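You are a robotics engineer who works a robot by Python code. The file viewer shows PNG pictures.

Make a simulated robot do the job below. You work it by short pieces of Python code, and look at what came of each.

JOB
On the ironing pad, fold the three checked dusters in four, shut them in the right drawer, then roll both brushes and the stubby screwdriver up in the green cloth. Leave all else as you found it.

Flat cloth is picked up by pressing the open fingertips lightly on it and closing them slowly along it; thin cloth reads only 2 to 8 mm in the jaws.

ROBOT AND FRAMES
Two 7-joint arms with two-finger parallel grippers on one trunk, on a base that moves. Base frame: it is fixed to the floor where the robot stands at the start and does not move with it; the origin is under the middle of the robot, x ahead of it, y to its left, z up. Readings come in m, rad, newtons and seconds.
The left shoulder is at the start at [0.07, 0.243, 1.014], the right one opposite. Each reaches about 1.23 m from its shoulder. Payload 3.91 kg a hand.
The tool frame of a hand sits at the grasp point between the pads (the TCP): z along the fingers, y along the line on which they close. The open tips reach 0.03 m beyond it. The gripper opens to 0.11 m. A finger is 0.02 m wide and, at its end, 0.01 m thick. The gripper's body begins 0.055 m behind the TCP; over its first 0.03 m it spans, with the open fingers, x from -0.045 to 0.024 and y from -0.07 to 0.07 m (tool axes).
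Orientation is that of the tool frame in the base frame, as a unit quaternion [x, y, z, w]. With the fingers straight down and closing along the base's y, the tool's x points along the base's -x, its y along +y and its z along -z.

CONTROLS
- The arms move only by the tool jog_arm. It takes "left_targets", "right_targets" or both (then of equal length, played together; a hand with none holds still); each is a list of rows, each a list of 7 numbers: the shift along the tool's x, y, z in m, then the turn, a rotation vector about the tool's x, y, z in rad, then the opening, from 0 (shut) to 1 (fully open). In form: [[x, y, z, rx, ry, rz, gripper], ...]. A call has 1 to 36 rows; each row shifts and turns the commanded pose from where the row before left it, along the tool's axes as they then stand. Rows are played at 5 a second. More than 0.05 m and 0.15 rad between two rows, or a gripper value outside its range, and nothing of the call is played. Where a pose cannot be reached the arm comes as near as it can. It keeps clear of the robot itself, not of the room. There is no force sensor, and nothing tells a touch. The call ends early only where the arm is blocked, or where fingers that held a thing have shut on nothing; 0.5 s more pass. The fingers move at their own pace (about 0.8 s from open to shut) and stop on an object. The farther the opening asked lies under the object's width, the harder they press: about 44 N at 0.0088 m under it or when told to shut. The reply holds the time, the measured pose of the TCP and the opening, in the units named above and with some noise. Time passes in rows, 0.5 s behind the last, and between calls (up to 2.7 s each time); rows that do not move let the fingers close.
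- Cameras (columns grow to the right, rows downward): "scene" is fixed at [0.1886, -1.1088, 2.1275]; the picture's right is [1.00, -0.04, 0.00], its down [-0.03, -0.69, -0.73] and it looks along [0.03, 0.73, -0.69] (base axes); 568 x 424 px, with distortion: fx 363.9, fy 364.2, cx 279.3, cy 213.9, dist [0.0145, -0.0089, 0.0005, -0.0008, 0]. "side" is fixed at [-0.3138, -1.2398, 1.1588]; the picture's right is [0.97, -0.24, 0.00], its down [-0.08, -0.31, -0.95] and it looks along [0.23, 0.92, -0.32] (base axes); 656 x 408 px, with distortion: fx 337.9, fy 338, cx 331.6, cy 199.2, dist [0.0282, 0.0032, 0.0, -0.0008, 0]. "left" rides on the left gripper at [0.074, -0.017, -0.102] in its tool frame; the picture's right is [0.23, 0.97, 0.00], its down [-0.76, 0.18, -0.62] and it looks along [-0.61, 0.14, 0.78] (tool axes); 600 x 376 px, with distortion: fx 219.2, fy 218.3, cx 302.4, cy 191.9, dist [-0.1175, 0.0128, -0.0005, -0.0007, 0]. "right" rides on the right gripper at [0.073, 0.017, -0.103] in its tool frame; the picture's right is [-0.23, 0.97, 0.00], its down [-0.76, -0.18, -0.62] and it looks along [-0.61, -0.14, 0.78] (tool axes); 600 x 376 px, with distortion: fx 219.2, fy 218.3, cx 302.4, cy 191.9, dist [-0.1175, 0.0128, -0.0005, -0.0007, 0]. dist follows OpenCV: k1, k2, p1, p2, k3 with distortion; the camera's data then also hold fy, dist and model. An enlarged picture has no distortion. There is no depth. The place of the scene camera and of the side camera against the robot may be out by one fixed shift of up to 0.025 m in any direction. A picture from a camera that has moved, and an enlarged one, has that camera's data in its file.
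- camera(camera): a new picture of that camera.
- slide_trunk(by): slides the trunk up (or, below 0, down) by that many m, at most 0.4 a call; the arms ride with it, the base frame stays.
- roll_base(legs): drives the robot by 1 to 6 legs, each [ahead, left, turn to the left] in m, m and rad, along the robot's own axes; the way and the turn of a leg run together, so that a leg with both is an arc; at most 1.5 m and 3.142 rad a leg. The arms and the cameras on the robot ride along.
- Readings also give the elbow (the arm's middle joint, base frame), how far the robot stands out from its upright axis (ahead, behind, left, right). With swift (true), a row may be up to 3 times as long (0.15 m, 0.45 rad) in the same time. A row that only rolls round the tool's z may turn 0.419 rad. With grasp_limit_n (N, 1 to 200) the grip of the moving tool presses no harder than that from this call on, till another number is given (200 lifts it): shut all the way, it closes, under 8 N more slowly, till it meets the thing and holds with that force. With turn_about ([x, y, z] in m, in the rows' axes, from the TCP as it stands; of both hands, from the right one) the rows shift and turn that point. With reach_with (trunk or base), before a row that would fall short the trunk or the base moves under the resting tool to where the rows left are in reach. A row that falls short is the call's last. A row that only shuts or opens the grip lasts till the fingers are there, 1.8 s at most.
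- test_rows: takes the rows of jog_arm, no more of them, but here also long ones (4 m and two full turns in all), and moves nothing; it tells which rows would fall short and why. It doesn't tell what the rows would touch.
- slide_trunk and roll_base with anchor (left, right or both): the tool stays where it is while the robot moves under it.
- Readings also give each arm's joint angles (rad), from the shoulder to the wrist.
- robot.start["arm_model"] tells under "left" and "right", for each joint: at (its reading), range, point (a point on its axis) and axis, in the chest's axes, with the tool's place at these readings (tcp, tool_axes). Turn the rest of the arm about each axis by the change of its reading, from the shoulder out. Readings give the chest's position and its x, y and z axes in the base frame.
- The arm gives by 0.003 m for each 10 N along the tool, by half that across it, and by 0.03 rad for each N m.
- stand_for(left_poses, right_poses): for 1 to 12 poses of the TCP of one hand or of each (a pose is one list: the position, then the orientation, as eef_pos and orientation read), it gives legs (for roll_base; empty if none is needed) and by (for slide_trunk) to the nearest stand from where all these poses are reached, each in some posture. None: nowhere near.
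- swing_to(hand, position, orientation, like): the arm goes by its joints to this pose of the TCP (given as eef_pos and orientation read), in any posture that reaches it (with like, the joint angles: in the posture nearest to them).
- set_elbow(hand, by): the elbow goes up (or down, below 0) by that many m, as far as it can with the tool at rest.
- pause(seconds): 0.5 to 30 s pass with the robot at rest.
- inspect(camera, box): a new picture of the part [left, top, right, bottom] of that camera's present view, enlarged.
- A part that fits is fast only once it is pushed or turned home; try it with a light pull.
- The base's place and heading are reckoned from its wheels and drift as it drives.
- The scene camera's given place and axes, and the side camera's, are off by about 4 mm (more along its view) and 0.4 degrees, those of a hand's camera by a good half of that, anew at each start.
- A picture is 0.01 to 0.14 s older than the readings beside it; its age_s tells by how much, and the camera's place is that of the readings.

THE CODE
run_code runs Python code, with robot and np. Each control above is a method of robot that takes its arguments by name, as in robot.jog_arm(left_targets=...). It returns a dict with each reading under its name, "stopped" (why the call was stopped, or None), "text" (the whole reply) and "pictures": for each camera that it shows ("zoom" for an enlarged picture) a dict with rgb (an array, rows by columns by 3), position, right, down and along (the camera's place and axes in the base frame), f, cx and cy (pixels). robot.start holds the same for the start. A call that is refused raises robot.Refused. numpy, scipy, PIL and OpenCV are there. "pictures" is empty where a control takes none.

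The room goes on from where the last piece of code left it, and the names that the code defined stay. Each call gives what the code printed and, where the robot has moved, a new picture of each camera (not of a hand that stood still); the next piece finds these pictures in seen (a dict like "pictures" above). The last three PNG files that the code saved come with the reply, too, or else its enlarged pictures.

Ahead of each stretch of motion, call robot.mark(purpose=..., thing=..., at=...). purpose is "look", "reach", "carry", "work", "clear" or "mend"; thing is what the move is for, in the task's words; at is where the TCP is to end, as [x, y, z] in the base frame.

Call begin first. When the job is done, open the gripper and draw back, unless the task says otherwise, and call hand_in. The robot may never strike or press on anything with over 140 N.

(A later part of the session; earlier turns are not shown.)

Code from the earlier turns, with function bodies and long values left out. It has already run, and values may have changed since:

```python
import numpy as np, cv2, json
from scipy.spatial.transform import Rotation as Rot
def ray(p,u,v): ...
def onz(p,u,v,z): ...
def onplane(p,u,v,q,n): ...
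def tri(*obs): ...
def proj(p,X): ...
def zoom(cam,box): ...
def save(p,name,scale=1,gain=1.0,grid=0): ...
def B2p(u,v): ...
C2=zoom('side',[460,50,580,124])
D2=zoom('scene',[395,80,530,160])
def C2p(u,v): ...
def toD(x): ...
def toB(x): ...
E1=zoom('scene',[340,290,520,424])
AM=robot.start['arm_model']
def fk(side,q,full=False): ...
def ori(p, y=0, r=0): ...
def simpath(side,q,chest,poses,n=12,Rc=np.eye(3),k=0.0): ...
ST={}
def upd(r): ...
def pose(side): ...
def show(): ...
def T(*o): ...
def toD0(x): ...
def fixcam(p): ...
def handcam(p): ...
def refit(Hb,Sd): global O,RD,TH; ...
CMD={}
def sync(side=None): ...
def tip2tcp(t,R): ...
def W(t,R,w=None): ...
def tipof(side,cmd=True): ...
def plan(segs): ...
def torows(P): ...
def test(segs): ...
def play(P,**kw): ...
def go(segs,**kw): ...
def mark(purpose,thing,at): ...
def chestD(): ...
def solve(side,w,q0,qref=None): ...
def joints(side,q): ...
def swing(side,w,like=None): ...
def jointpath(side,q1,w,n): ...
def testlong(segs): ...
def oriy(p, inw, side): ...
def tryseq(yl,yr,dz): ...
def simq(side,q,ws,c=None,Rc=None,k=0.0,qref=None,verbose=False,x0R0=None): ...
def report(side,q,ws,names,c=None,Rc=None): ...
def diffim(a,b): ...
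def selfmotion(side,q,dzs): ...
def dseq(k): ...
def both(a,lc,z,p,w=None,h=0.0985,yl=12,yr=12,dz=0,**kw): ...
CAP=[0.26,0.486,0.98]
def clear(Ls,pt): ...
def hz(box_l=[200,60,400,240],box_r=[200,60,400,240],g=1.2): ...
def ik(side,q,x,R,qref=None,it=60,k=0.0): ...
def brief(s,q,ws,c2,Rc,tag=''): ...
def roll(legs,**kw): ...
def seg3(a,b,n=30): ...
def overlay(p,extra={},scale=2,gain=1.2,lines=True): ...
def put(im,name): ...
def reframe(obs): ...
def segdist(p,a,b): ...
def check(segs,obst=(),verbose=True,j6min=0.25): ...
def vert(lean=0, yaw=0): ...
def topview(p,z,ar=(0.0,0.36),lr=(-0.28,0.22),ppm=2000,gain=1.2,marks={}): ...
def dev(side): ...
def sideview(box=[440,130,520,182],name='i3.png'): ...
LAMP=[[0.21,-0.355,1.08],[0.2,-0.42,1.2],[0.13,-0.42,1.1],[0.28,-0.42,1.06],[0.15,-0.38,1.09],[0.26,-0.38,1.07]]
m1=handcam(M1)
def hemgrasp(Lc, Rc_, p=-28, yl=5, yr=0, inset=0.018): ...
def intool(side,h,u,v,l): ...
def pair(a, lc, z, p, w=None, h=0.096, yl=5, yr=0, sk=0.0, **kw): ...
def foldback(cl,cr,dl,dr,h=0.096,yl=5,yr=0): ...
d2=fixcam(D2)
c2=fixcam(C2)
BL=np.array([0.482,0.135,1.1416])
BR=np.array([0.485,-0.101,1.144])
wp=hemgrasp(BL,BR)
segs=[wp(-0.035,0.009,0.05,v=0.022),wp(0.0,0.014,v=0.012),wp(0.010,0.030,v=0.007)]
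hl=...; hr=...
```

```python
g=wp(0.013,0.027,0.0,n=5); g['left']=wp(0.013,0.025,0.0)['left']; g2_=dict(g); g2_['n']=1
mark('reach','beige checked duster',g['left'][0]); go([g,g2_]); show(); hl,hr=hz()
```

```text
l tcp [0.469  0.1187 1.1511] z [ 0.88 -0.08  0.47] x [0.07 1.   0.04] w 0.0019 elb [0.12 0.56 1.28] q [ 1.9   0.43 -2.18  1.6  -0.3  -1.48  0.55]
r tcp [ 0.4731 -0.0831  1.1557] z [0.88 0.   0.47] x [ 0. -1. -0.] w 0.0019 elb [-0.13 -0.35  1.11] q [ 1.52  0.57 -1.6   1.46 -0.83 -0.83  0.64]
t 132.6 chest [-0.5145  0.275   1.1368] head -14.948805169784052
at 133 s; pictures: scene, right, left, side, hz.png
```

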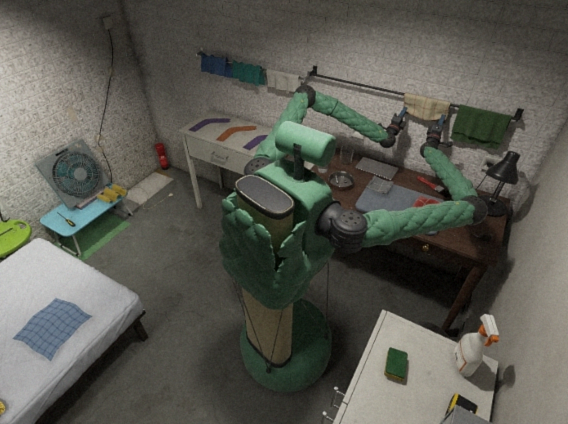

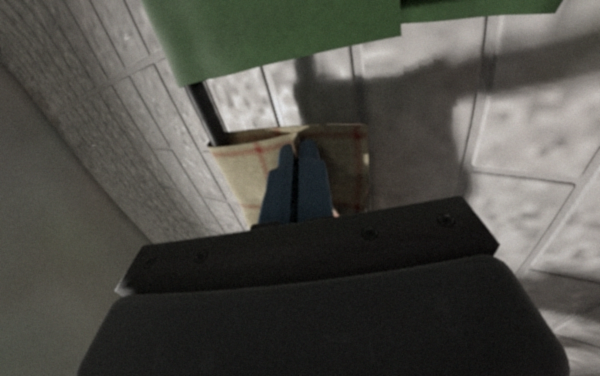

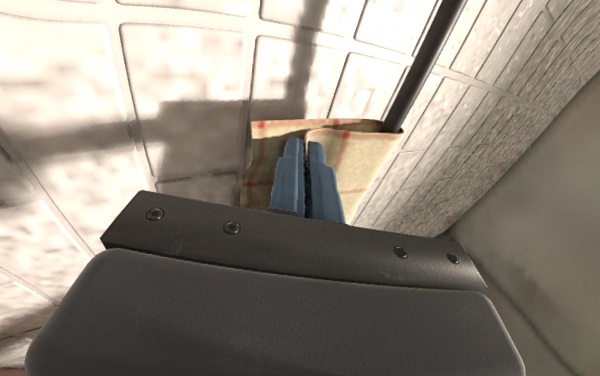

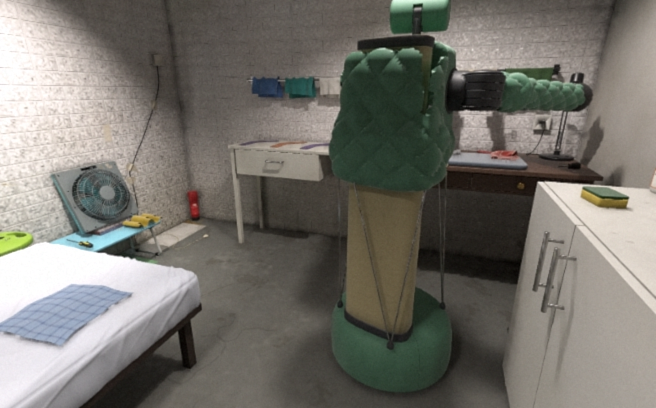

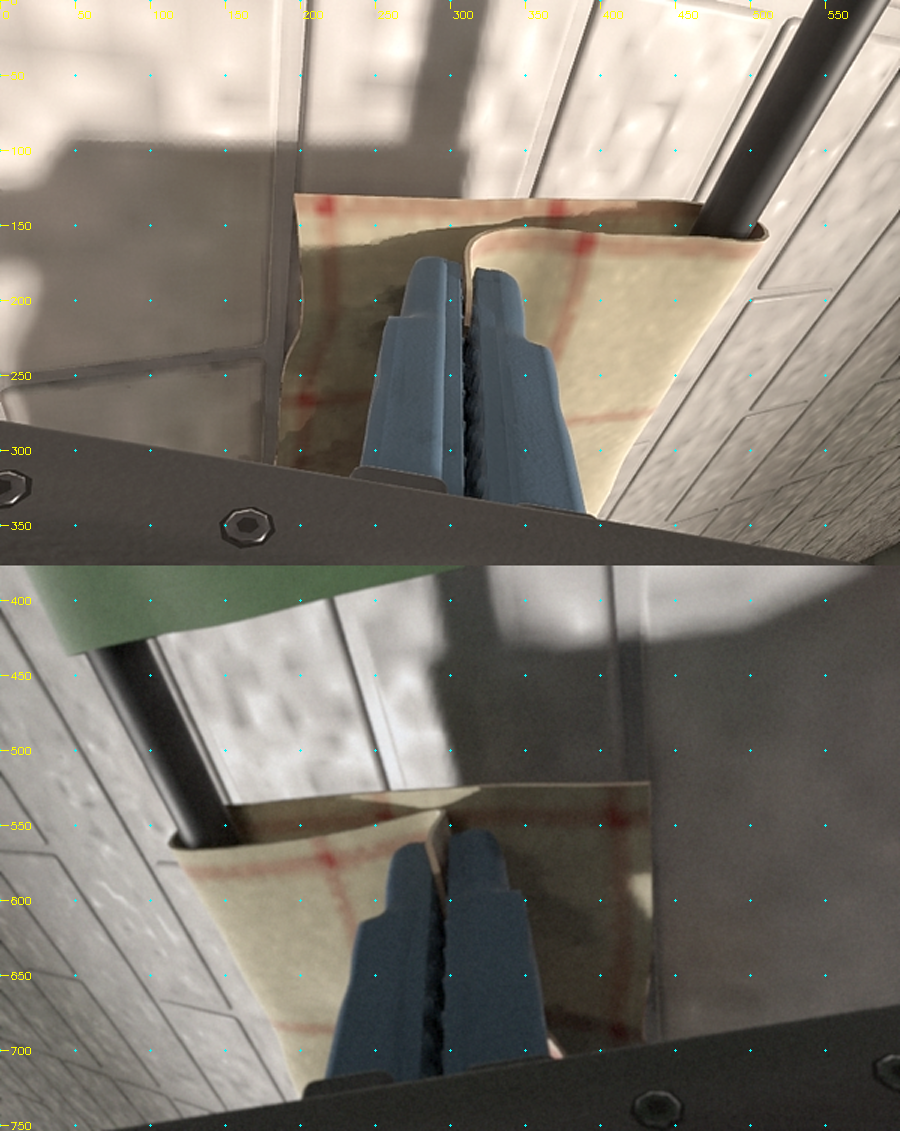

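```python
lr=0.017; lc=0.046; H_=0.1
segs=[pair(0.455,lr,1.205,-26,h=H_,v=0.022),pair(0.41,lr,1.32,-20,h=H_,v=0.032),pair(0.345,lr,1.425,-10,h=H_,v=0.032),pair(0.28,lr+0.01,1.37,8,h=H_,v=0.03),pair(0.14,0.04,1.2,42,h=H_,v=0.036),pair(0.04,lc,1.05,58,h=H_,v=0.028)]
lay=[pair(0.035,lc,1.008,58,h=H_,v=0.018),pair(0.07,lc,0.986,58,h=H_,v=0.014),pair(0.182,lc,0.876,60,h=H_,v=0.017)]
check(segs+lay+[pair(0.06,lc,0.8,45,h=H_),pair(0.02,lc,0.81,45,h=H_)],LAMP)
if check(segs,LAMP):
    mark('carry','beige checked duster',segs[-1]['left'][0]); go(segs); show()
    k3=sideview([420,95,540,180]); I1=zoom('left',[60,0,400,215]); I2=zoom('right',[220,0,580,225])
    put(overlay(handcam(I1)),'i1.png'); put(overlay(handcam(I2)),'i2.png')
```

```text
l rows 49 lim j4 0.10 min|j6| 1.31 err 0.000 elb minz 1.17 minl 0.52 end [ 1.67  0.38 -2.08  2.41  0.65 -1.7   0.8 ] [0.15 0.52 1.17] clear [0.427, 0.486, 0.507, 0.485, 0.464, 0.446]
r rows 49 lim j4 0.05 min|j6| 0.79 err 0.000 elb minz 1.12 minl -0.48 end [ 1.73  0.99 -2.19  2.47  0.37 -1.1   0.06] [-0.32 -0.48  1.16] clear [0.131, 0.195, 0.141, 0.225, 0.119, 0.18]
l rows 28 lim j4 0.14 min|j6| 1.40 err 0.000 elb minz 1.29 minl 0.57 end [ 2.03  0.55 -1.75  2.37  1.35 -1.52  0.49] [0.09 0.62 1.34] clear [0.427, 0.486, 0.507, 0.485, 0.464, 0.446]
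r rows 28 lim j4 0.12 min|j6| 0.79 err 0.000 elb minz 1.12 minl -0.46 end [ 2.23  0.97 -2.03  2.39  1.35 -1.14 -0.36] [-0.36 -0.46  1.33] clear [0.131, 0.195, 0.141, 0.225, 0.119, 0.18]
l tcp [0.0246 0.1477 1.0736] z [ 0.53 -0.08 -0.85] x [ 0.05  1.   -0.07] w 0.0019 elb [0.09 0.63 1.34] q [ 2.02  0.55 -1.76  2.37  1.34 -1.52  0.48]
r tcp [ 0.0261 -0.0548  1.0743] z [ 0.53 -0.   -0.85] x [-0. -1.  0.] w 0.0019 elb [-0.36 -0.45  1.33] q [ 2.23  0.96 -2.06  2.38  1.34 -1.12 -0.36]
t 139.7 chest [-0.5191  0.2748  1.1375] head -14.948805169784052
at 141 s; pictures: scene, right, left, side, i3.png, i1.png, i2.png
```

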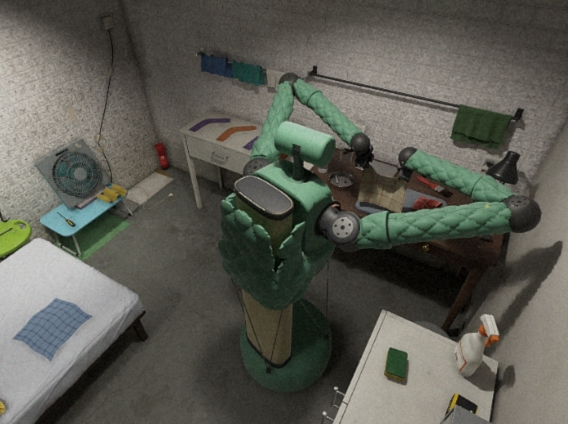

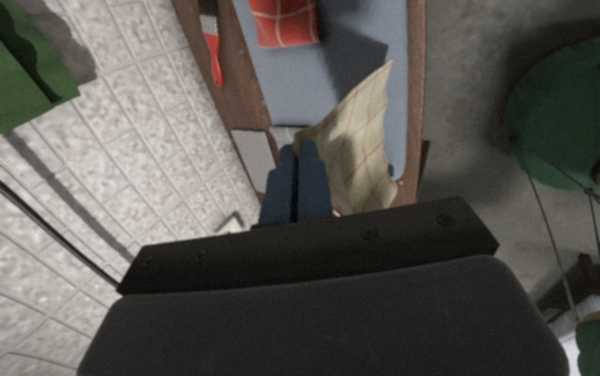

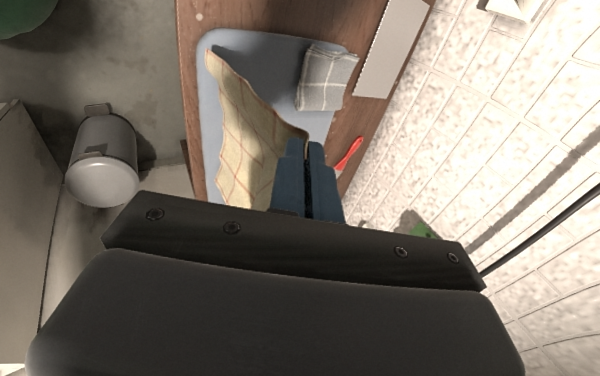

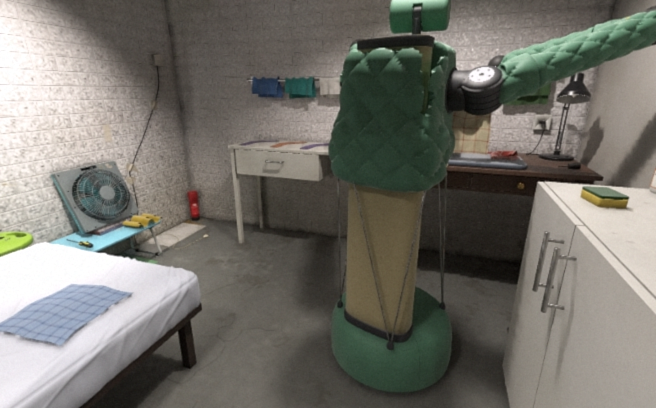

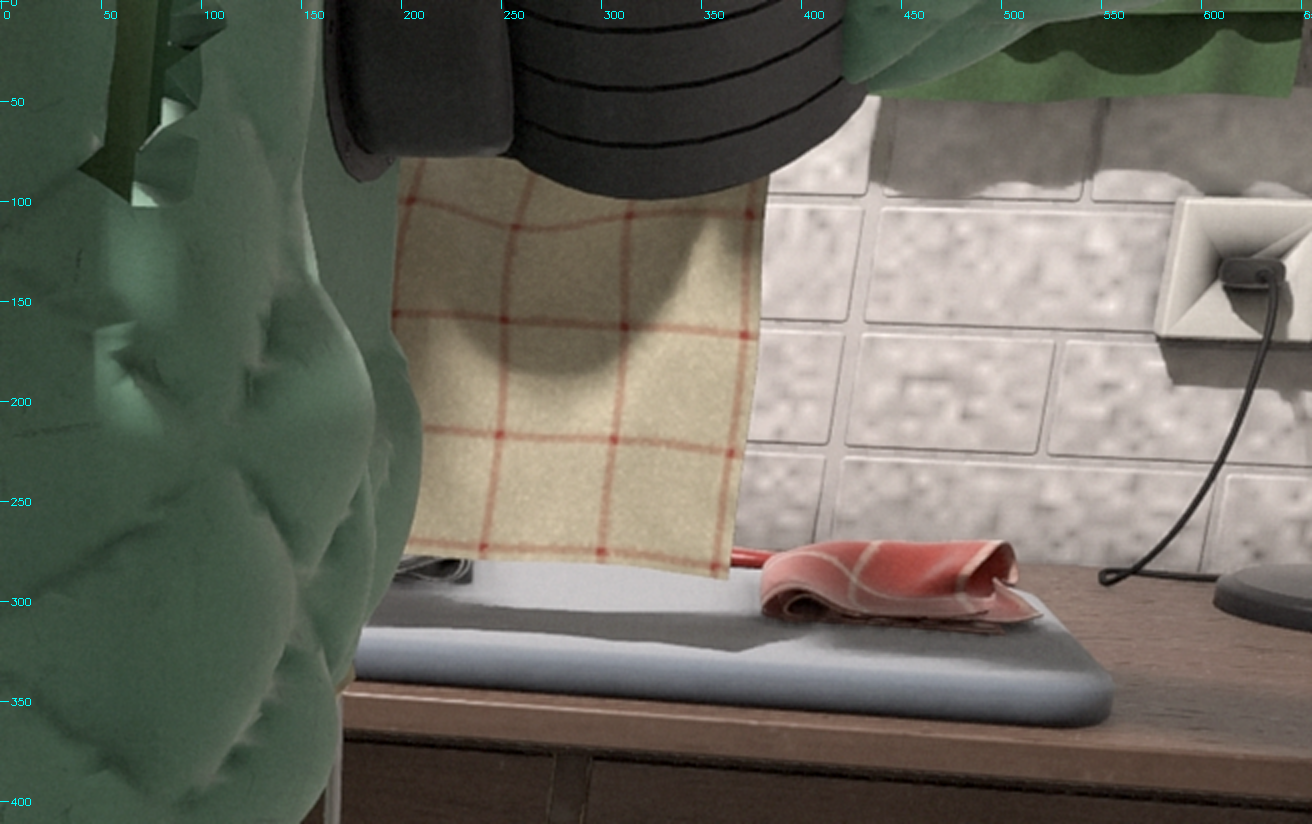

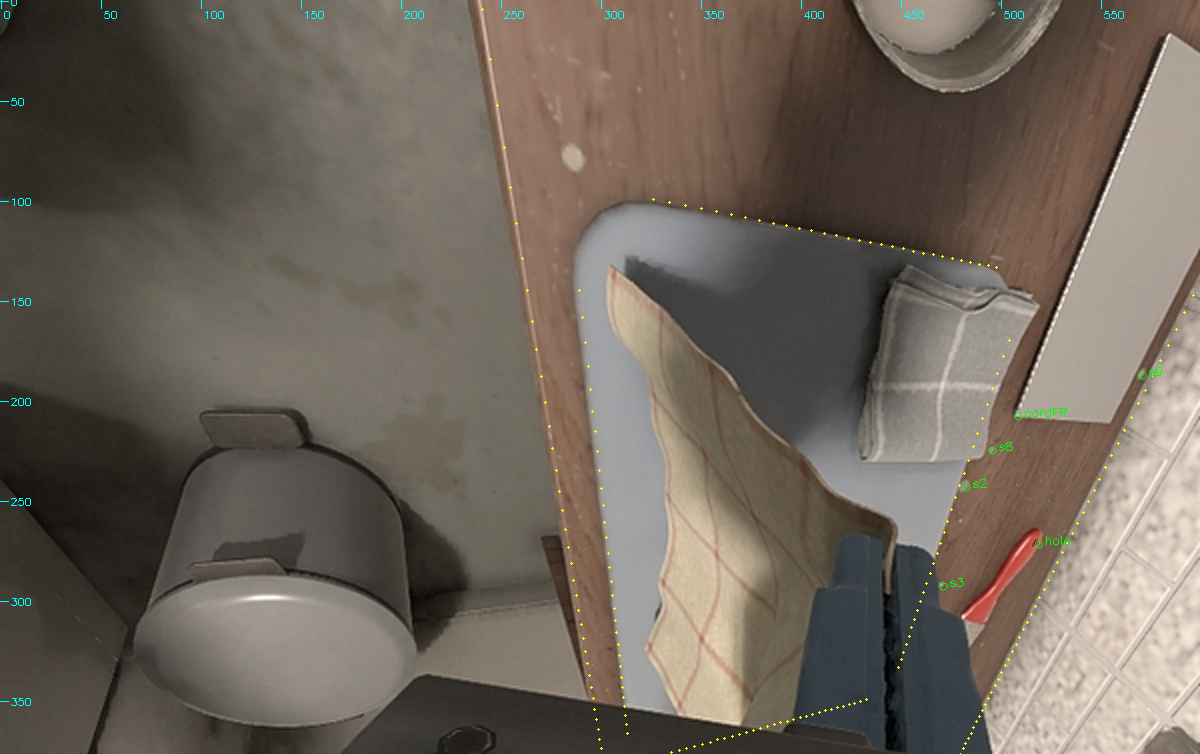

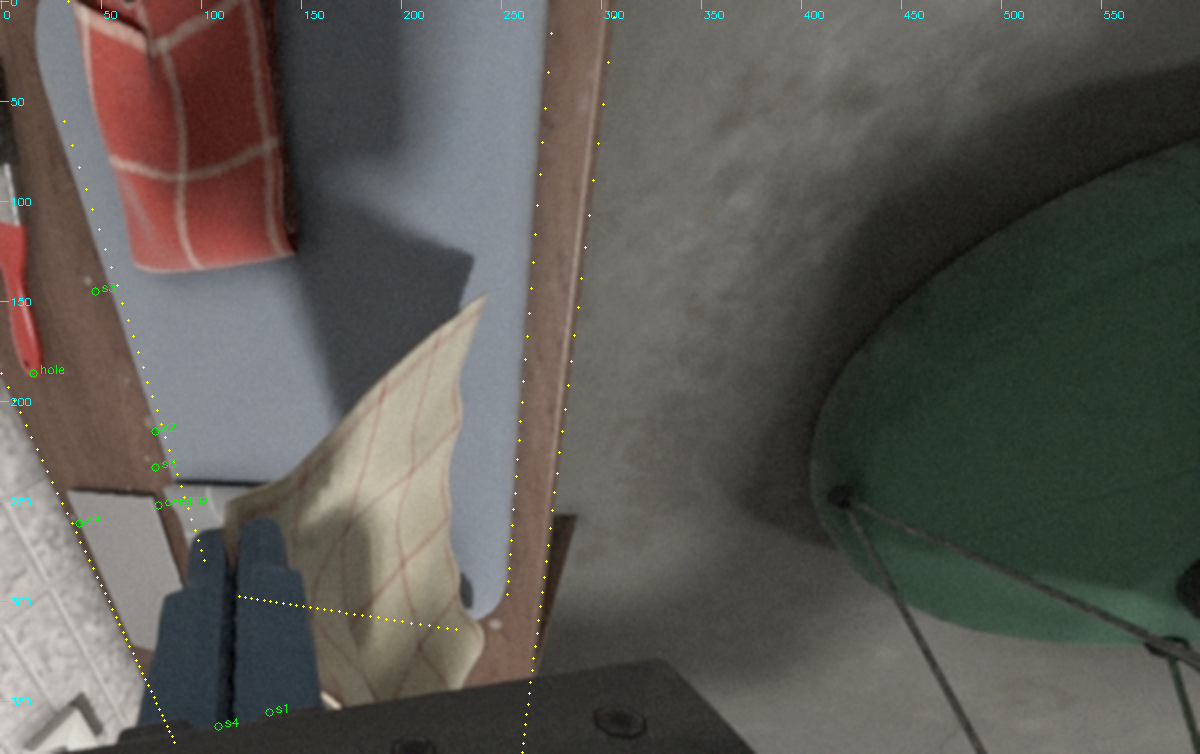

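```python
print(tri((handcam(I2),243,146),(k3,363,289)))
lay=[pair(0.042,lc,1.008,58,h=H_,v=0.018),pair(0.077,lc,0.986,58,h=H_,v=0.014),pair(0.186,lc,0.879,60,h=H_,v=0.017)]
if check(lay,LAMP):
    mark('carry','beige checked duster',lay[-1]['left'][0]); go(lay); show()
    J1=zoom('left',[20,0,400,240]); J2=zoom('right',[210,0,590,240])
    put(overlay(handcam(J1)),'i1.png'); put(overlay(handcam(J2)),'i2.png')
```

```text
(array([ 0.0346, -0.0678,  0.8237]), [0.0065, 0.0065])
l rows 16 lim j4 0.14 min|j6| 1.30 err 0.000 elb minz 1.23 minl 0.62 end [ 1.79  0.59 -1.96  2.12  1.04 -1.3   0.32] [0.12 0.64 1.23] clear [0.451, 0.536, 0.509, 0.524, 0.47, 0.482]
r rows 16 lim j4 0.12 min|j6| 0.93 err 0.000 elb minz 1.27 minl -0.46 end [ 1.93  0.74 -2.14  2.06  1.12 -0.93 -0.33] [-0.22 -0.41  1.27] clear [0.217, 0.279, 0.23, 0.297, 0.218, 0.256]
left off [ 0.0009  0.0007 -0.0027] [-0.0033 -0.0034  0.0013]
l tcp [0.172  0.1494 0.9022] z [ 0.5  -0.09 -0.86] x [ 0.04  1.   -0.08] w 0.0019 elb [0.12 0.64 1.23] q [ 1.81  0.59 -1.97  2.13  1.03 -1.29  0.33]
r tcp [ 0.1727 -0.0542  0.9036] z [ 0.5  -0.   -0.86] x [ 0. -1.  0.] w 0.0019 elb [-0.23 -0.41  1.27] q [ 1.94  0.75 -2.15  2.07  1.1  -0.92 -0.32]
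t 144.6 chest [-0.5163  0.2756  1.1363] head -14.948805169784052
at 145 s; pictures: scene, right, left, side, i1.png, i2.png
```

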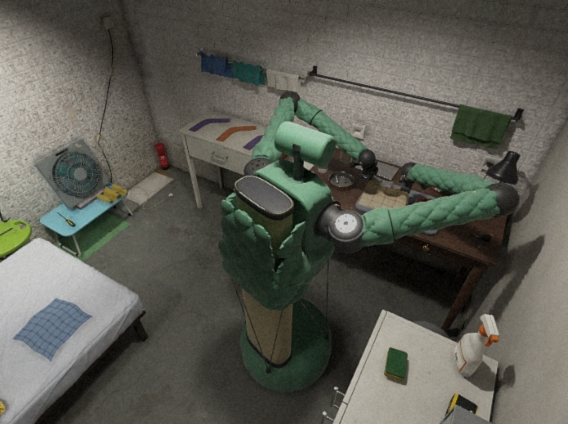

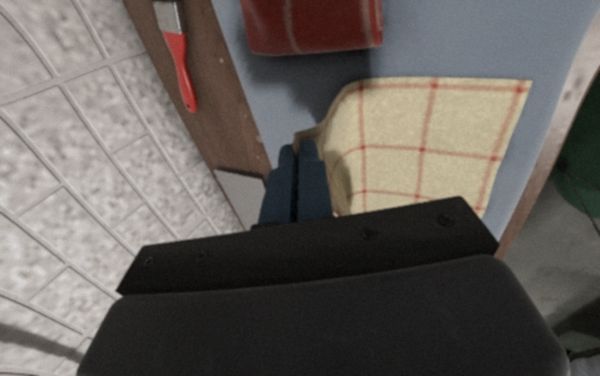

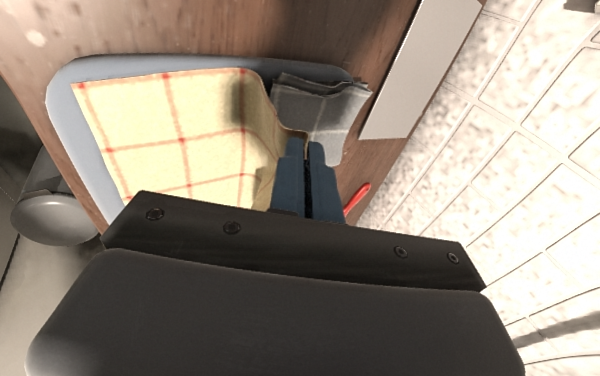

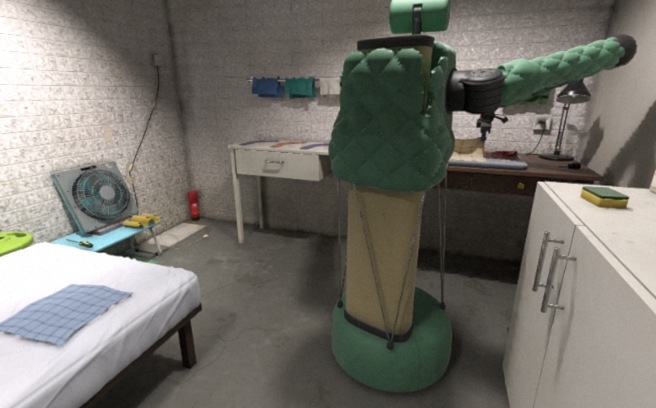

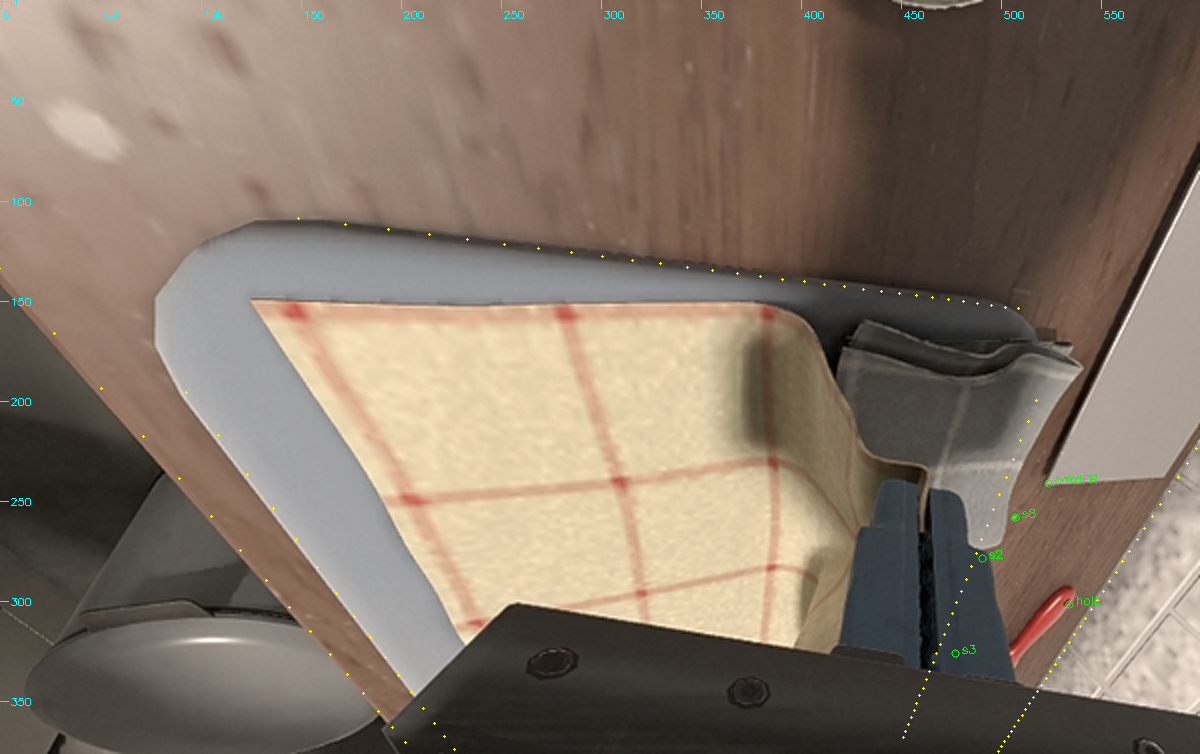

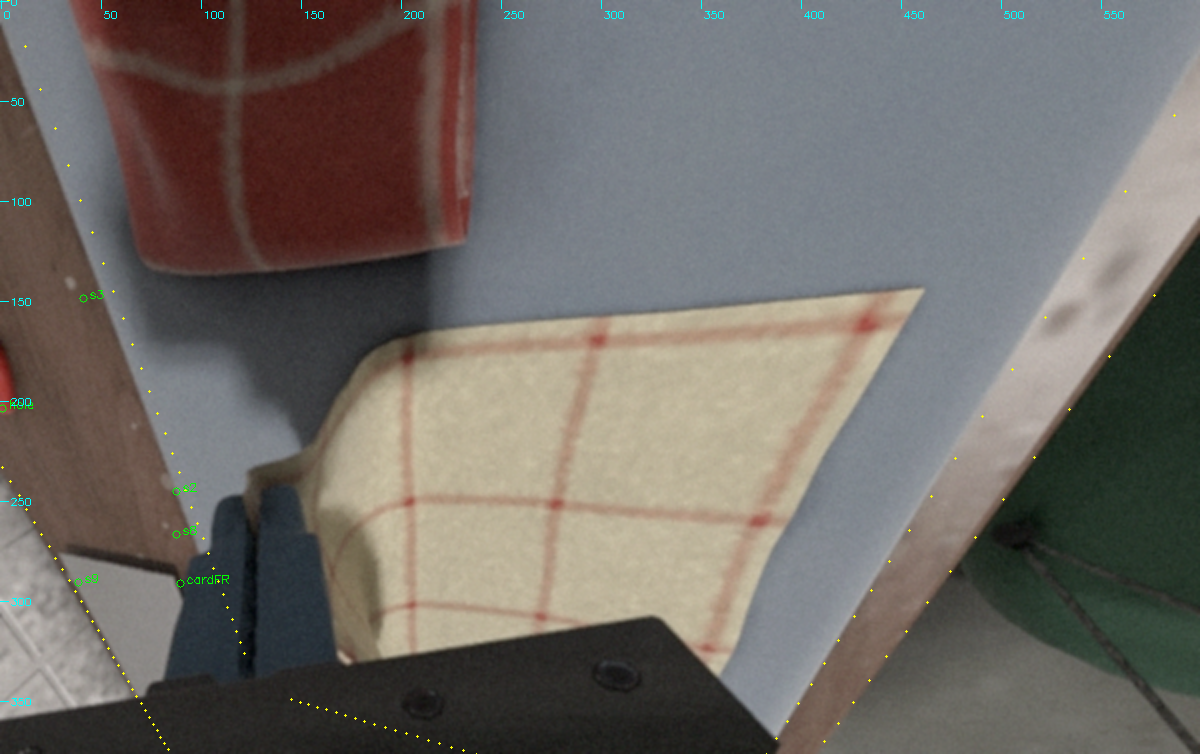

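```python
j1,j2=handcam(J1),handcam(J2)
cl=onz(j1,125,149,0.784); cr=onz(j2,461,144,0.784); print(cl,cr)
wp=foldback(cl,cr,0.022,0.023,h=0.1)
segs=[wp(0.085,0.868,57,v=0.016),wp(0.035,0.833,53,v=0.015),wp(0.0,0.799,49,v=0.012)]
check(segs+[wp(-0.045,0.815,52)],LAMP)
if check(segs,LAMP):
    mark('work','beige checked duster',segs[-1]['left'][0]); go(segs); show()
    k3=sideview([435,130,515,182]); hl,hr=hz([150,40,450,220],[150,40,450,220],1.3)
```

```text
[0.0472 0.1674 0.784 ] [ 0.0478 -0.077   0.784 ]
l rows 15 lim j4 0.13 min|j6| 1.31 err 0.000 elb minz 1.17 minl 0.55 end [ 1.68  0.43 -2.04  2.39  0.76 -1.58  0.74] [0.14 0.55 1.18] clear [0.454, 0.54, 0.514, 0.527, 0.474, 0.485]
r rows 15 lim j4 0.09 min|j6| 0.93 err 0.000 elb minz 1.18 minl -0.47 end [ 1.81  0.96 -2.21  2.42  0.59 -1.05 -0.02] [-0.31 -0.47  1.2 ] clear [0.222, 0.285, 0.235, 0.302, 0.224, 0.262]
l rows 13 lim j4 0.19 min|j6| 1.31 err 0.000 elb minz 1.17 minl 0.56 end [ 1.68  0.45 -2.08  2.32  0.68 -1.54  0.7 ] [0.14 0.56 1.17] clear [0.454, 0.54, 0.514, 0.527, 0.474, 0.485]
r rows 13 lim j4 0.18 min|j6| 0.93 err 0.000 elb minz 1.18 minl -0.46 end [ 1.76  0.91 -2.19  2.34  0.52 -1.01  0.01] [-0.28 -0.46  1.18] clear [0.222, 0.285, 0.235, 0.302, 0.224, 0.262]
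l tcp [0.0495 0.1477 0.8198] z [ 0.66 -0.09 -0.75] x [ 0.06  1.   -0.06] w 0.0019 elb [0.14 0.57 1.17] q [ 1.67  0.45 -2.08  2.32  0.67 -1.55  0.69]
r tcp [ 0.0526 -0.0557  0.8209] z [ 0.65 -0.   -0.76] x [-0. -1. -0.] w 0.0019 elb [-0.28 -0.46  1.18] q [ 1.74  0.91 -2.18  2.33  0.51 -1.02  0.  ]
t 148.1 chest [-0.5182  0.2748  1.1362] head -14.948805169784052
at 148 s; pictures: scene, right, left, side, i3.png, hz.png
```

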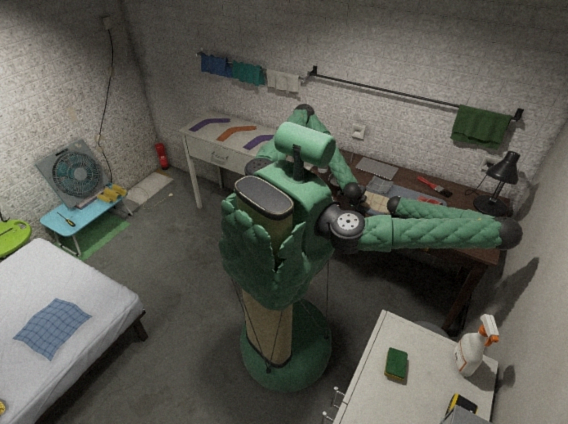

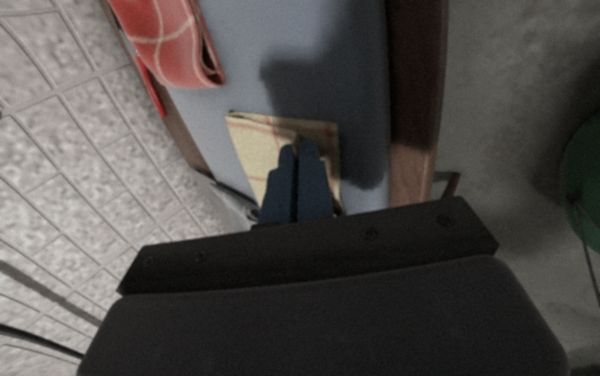

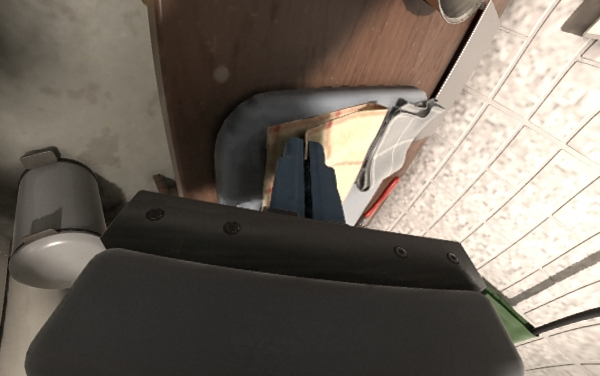

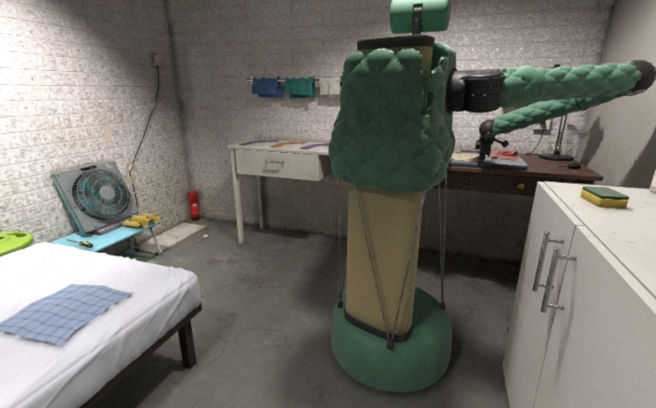

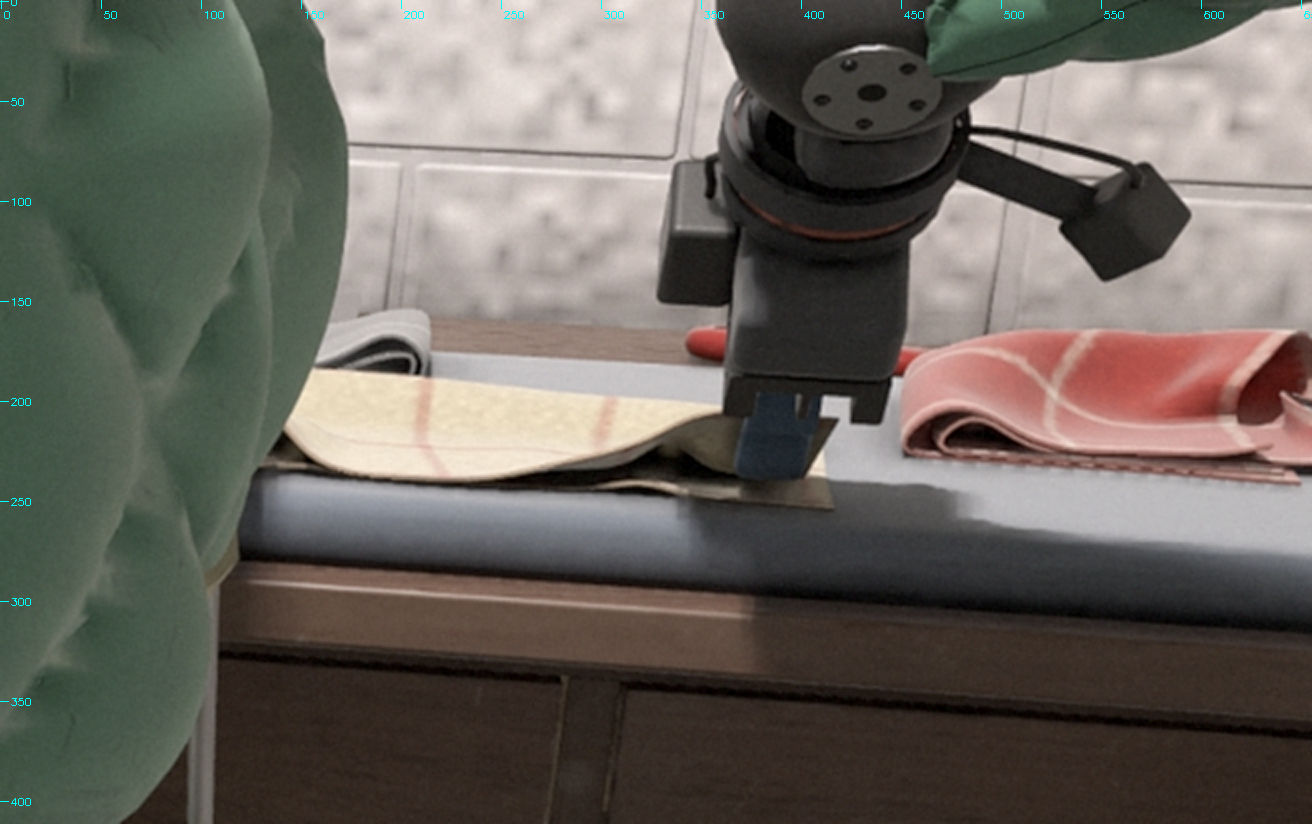

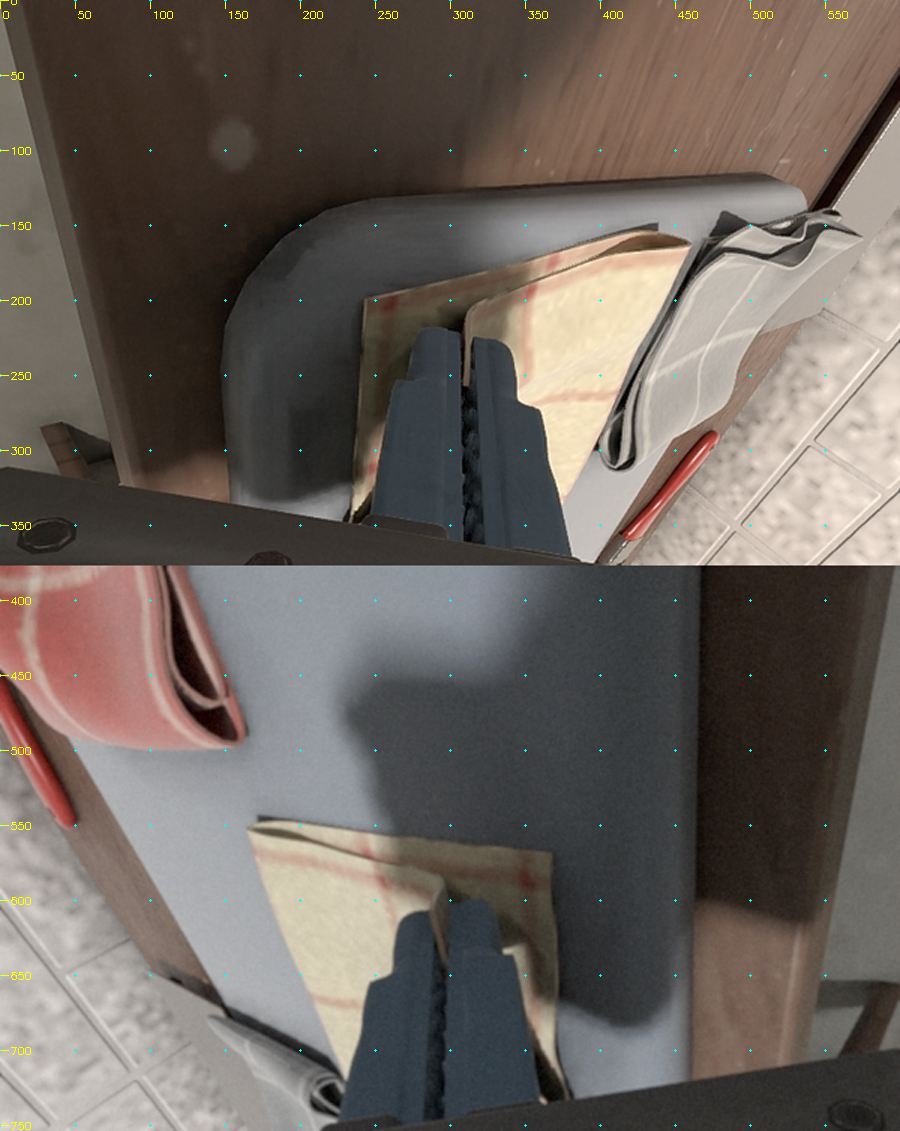

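```python
e1=fixcam(E1)
print('spray top',onplane(e1,470,85,[-0.655,0,0],[1,0,0]),onplane(e1,470,85,[0,-0.49,0],[0,1,0]),'nozzle',onplane(e1,490,160,[0,-0.49,0],[0,1,0]))
SPRAY=[[-0.655,-0.49,1.10],[-0.61,-0.49,1.0],[-0.655,-0.45,1.0],[-0.7,-0.49,1.09],[-0.62,-0.49,1.09]]
CAB=[[-0.58,l,0.852] for l in(-0.15,-0.25,-0.35,-0.45)]
c,Rc=chestD()
def trial(s,q,ws,c2,R2,obst,tag=''):
    out=simq(s,q,ws,c2,R2); Q=np.vstack(out); rg=np.array(AM[s]['range'])
    marg=np.minimum(Q[:,:7]-rg[:,0],rg[:,1]-Q[:,:7]).min(0); Ps=[(R2@fk(s,qq,True)[2].T).T+c2 for qq in Q[:,:7]]; E=np.array([p[3] for p in Ps])
    cl=min(min(segdist(o,p[3],p[5])-0.055,segdist(o,p[1],p[3])-0.06,np.linalg.norm(p[3]-o)-0.075) for p in Ps for o in obst)
    print(tag.ljust(8),s[0],'lim j%d %.2f'%(marg.argmin()+1,marg.min()),'min|j6| %.2f'%np.abs(Q[:,5]).min(),'err %.3f'%Q[:,7].max(),'minl %.2f minz %.2f clear %.3f'%(E[:,1].min(),E[:,2].min(),cl),np.round(Q[-1,:7],2),np.round(E[-1],2))
    return Q[-1,:7]
for dz in (0,0.1):
  for pe in (30,60,80):
    c2=c+[0,0,dz]; print('dz',dz,'end pitch',pe); q=np.array(ST['right_joint angles'])
    q=trial('right',q,[W([0.03,-0.15,0.88],ori(55,0,-50)),W([-0.05,-0.233,0.75],ori(45,0,0)),W([0.03,-0.233,0.675],ori(33,0,0))],c2,Rc,SPRAY+CAB,'knob')
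    q=trial('right',q,[W([-0.03,-0.233,0.675],ori(35,0,0)),W([-0.26,-0.233,0.67],ori(pe,0,0))],c2,Rc,SPRAY+CAB,'open')
```

```text
spray top [-0.655  -0.4526  1.1557] [-0.5356 -0.49    1.0132] nozzle [-0.6969 -0.49    1.1158]
dz 0 end pitch 30
knob     r lim j4 0.13 min|j6| 0.67 err 0.000 minl -0.52 minz 1.06 clear -0.012 [ 1.26  1.26 -2.    2.14 -0.24 -0.67  1.72] [-0.47 -0.51  1.06]
open     r lim j4 0.11 min|j6| 0.67 err 0.000 minl -0.51 minz 1.07 clear -0.058 [ 1.02  1.68 -2.19  2.4  -1.02 -0.71  2.09] [-0.7  -0.49  1.13]
dz 0 end pitch 60
knob     r lim j4 0.13 min|j6| 0.67 err 0.000 minl -0.52 minz 1.06 clear -0.012 [ 1.26  1.26 -2.    2.14 -0.24 -0.67  1.72] [-0.47 -0.51  1.06]
open     r lim j4 0.03 min|j6| 0.67 err 0.001 minl -0.51 minz 1.07 clear -0.056 [ 1.23  1.71 -2.11  2.48  0.31 -0.7   1.06] [-0.71 -0.49  1.13]
dz 0 end pitch 80
knob     r lim j4 0.13 min|j6| 0.67 err 0.000 minl -0.52 minz 1.06 clear -0.012 [ 1.26  1.26 -2.    2.14 -0.24 -0.67  1.72] [-0.47 -0.51  1.06]
open     r lim j4 0.06 min|j6| 0.67 err 0.000 minl -0.51 minz 1.07 clear -0.057 [ 1.44  1.61 -2.16  2.45  0.85 -1.01  0.78] [-0.66 -0.5   1.11]
dz 0.1 end pitch 30
knob     r lim j4 0.18 min|j6| 0.65 err 0.000 minl -0.51 minz 1.10 clear 0.050 [ 1.    1.18 -1.85  1.99 -0.44 -0.65  1.84] [-0.46 -0.49  1.1 ]
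open     r lim j4 0.29 min|j6| 0.66 err 0.000 minl -0.51 minz 1.10 clear -0.016 [ 0.68  1.49 -1.98  2.22 -1.13 -0.85  2.22] [-0.62 -0.5   1.16]
dz 0.1 end pitch 60
knob     r lim j4 0.18 min|j6| 0.65 err 0.000 minl -0.51 minz 1.10 clear 0.050 [ 1.    1.18 -1.85  1.99 -0.44 -0.65  1.84] [-0.46 -0.49  1.1 ]
open     r lim j4 0.18 min|j6| 0.66 err 0.000 minl -0.51 minz 1.10 clear 0.012 [ 1.01  1.54 -2.07  2.33 -0.01 -0.66  1.37] [-0.63 -0.51  1.19]
dz 0.1 end pitch 80
knob     r lim j4 0.18 min|j6| 0.65 err 0.000 minl -0.51 minz 1.10 clear 0.050 [ 1.    1.18 -1.85  1.99 -0.44 -0.65  1.84] [-0.46 -0.49  1.1 ]
open     r lim j4 0.20 min|j6| 0.66 err 0.000 minl -0.51 minz 1.10 clear 0.031 [ 1.24  1.47 -2.16  2.31  0.65 -0.86  0.94] [-0.59 -0.51  1.19]
at 148 s; pictures: none, as the robot has not moved
```

```python
rel=[wp(0.007,0.806,50,0.02,n=3),wp(-0.04,0.814,52,0.02,v=0.016)]
nxt=[dict(left=W([0.05,0.10,0.865],ori(66,-3,60),0.035),right=W([0.05,-0.12,0.875],ori(60,0,-75),0.04),v=0.03),dict(left=W([0.105,-0.058,0.845],vert(2),0.04),right=W([0.06,-0.24,0.90],ori(62,0,-45),0.06),v=0.033)]
SPRAY=[[-0.655,-0.47,1.14],[-0.61,-0.49,1.0],[-0.655,-0.45,1.0],[-0.7,-0.49,1.11],[-0.62,-0.49,1.11]]
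ok=check(rel+nxt,LAMP[:1]+LAMP[4:5]+SPRAY); t=robot.test_rows(**torows(plan(rel+nxt)))['text']; print(t)
if ok and 'every row' in t:
    mark('clear','beige checked duster',rel[-1]['left'][0]); go(rel)
    mark('reach','beige checked duster',nxt[-1]['left'][0]); go(nxt); show()
    K1=zoom('left',[100,0,520,260]); put(topview(handcam(K1),0.786,ar=(0.0,0.24),lr=(-0.26,0.2),ppm=2500),'t.png'); k3=sideview([435,130,515,182])
```

```text
l rows 19 lim j4 0.14 min|j6| 1.52 err 0.000 elb minz 1.08 minl 0.43 end [ 1.46  0.22 -1.56  1.68  1.46 -1.6   1.72] [0.14 0.43 1.08] clear [0.246, 0.264, 0.764, 0.726, 0.743, 0.808, 0.741]
r rows 19 lim j4 0.10 min|j6| 0.99 err 0.000 elb minz 1.18 minl -0.51 end [ 1.99  1.23 -2.13  2.19  1.24 -1.    0.01] [-0.46 -0.51  1.2 ] clear [0.167, 0.148, 0.136, 0.179, 0.214, 0.186, 0.113]
every row is in reach
left off [ 0.0006 -0.0004 -0.0026] [ 0.0017 -0.0063  0.0001]
right off [ 0.0021 -0.0011 -0.0011] [-0.0025 -0.0022  0.0004]
l tcp [ 0.106  -0.0587  0.8728] z [ 0.    0.04 -1.  ] x [-1. -0. -0.] w 0.0413 elb [0.14 0.44 1.08] q [ 1.46  0.22 -1.57  1.69  1.46 -1.6   1.73]
r tcp [ 0.0477 -0.2409  0.9255] z [ 0.47  0.   -0.88] x [-0.62 -0.71 -0.33] w 0.0608 elb [-0.46 -0.51  1.19] q [ 1.94  1.24 -2.07  2.2   1.22 -1.01  0.01]
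t 154.2 chest [-0.5187  0.2722  1.1361] head -14.948805169784052
at 154 s; pictures: scene, right, left, side, t.png, i3.png
```

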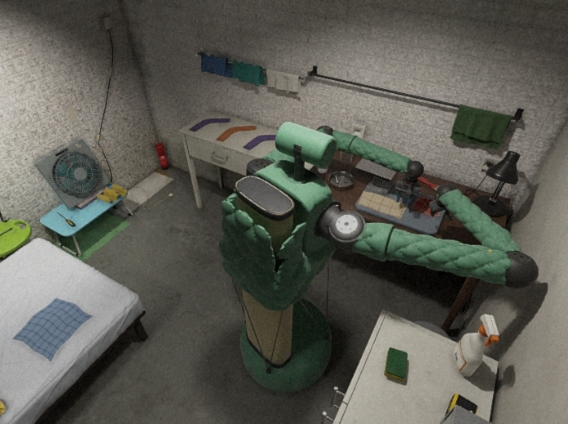

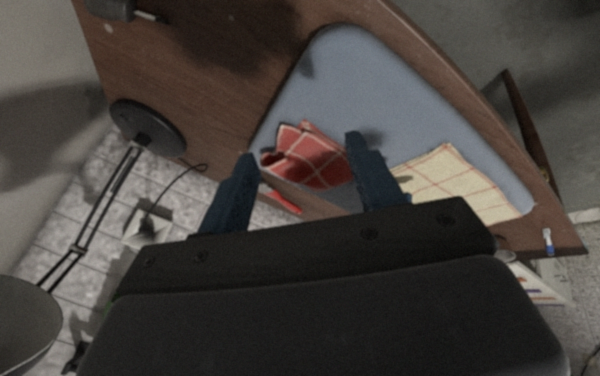

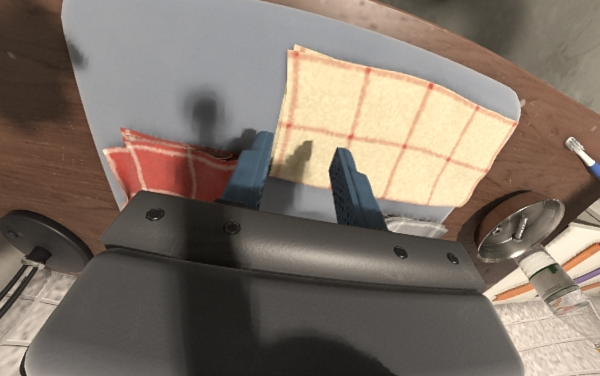

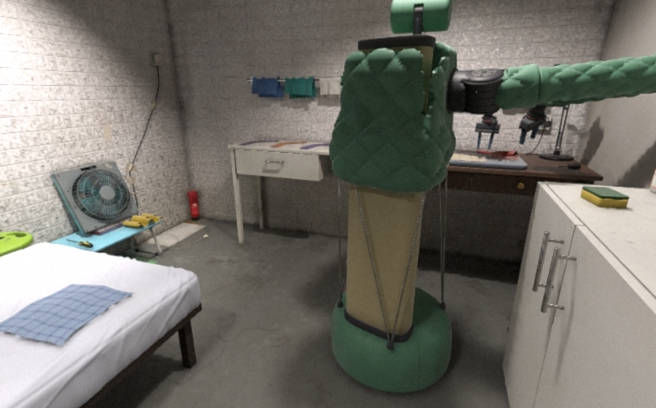

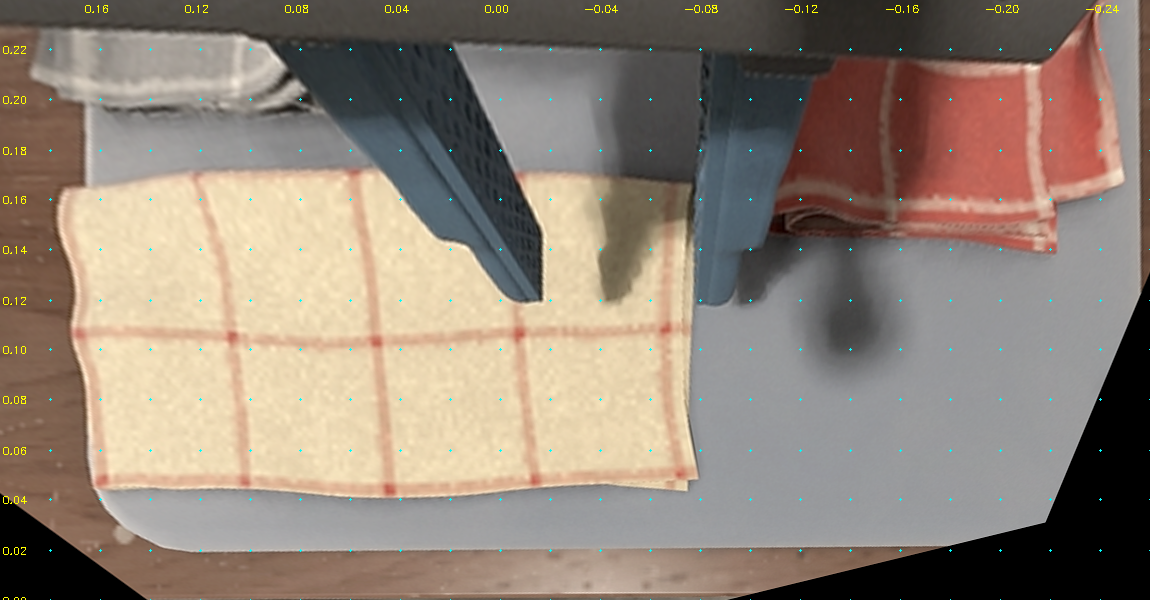

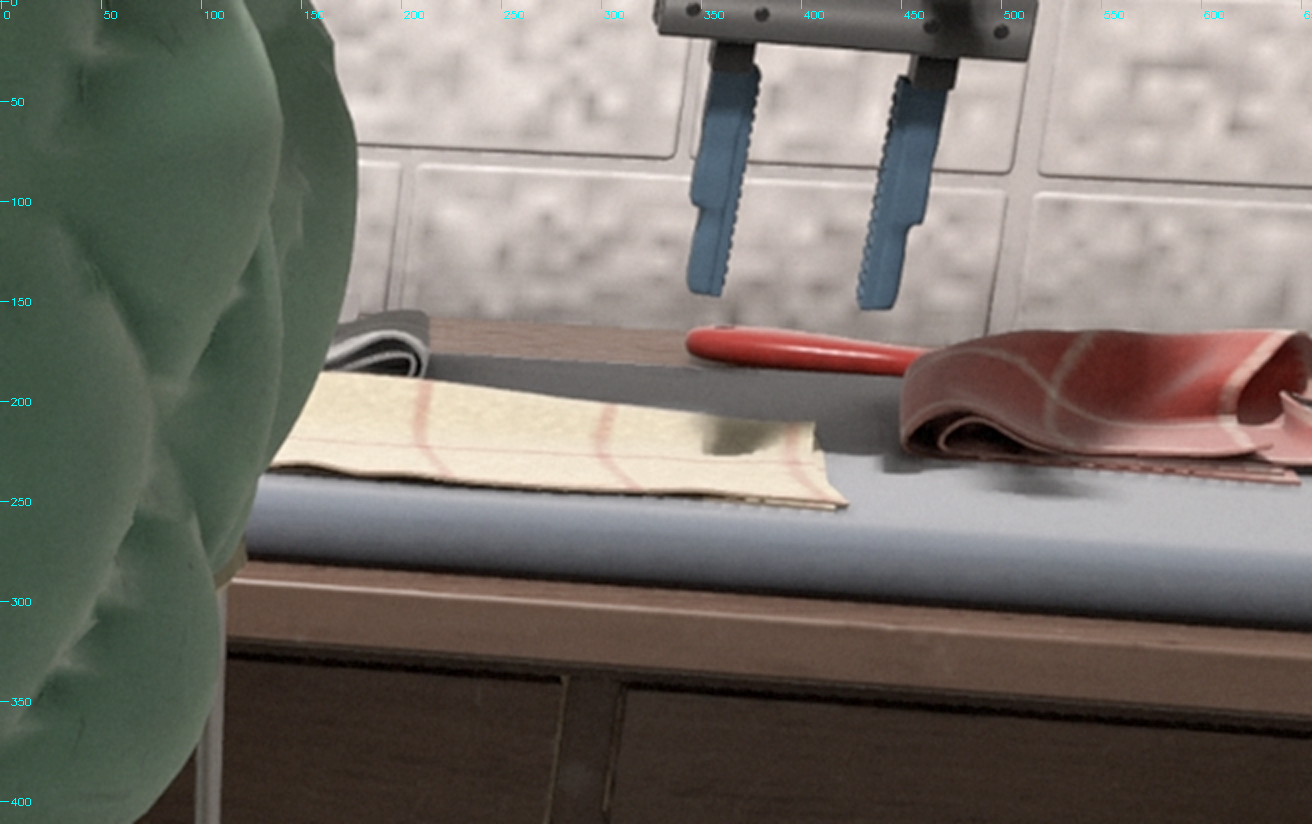

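```python
segs=[dict(left=W([0.102,-0.062,0.80],vert(2.3),0.04),v=0.02),dict(left=W([0.102,-0.062,0.7822],vert(2.0)),v=0.006)]
mark('reach','beige checked duster',segs[-1]['left'][0]); go(segs); print(dev('left'),tipof('left',False),Rot.from_matrix(pose('left')[1]@CMD['left'][1].T).as_rotvec())
dz=dev('left')[2]
if 0.0012<dz<0.0045:
    segs=[dict(left=W([0.102,-0.045,0.7825],vert(3.5),0.006),n=10),dict(left=W([0.102,-0.045,0.7835],vert(3.5),0.0),n=2)]
    go(segs); print(dev('left'),tipof('left',False),ST['left_grip_width'])
k3=sideview([455,140,515,179]); put(overlay(handcam(zoom('left',[200,60,400,220])),lines=False),'i2.png')
```

```text
left off [ 0.0011 -0.0001  0.0025] [ 0.0035 -0.0046  0.0042]
[ 0.0011 -0.0001  0.0025] [ 0.1032 -0.062   0.7847] [ 0.0035 -0.0046  0.0042]
left off [ 0.0017 -0.0009  0.0021] [-0.0029 -0.0015  0.0043]
[ 0.0017 -0.0009  0.0021] [ 0.1038 -0.046   0.7856] 0.0046
at 158 s; pictures: scene, left, side, i3.png, i2.png
```

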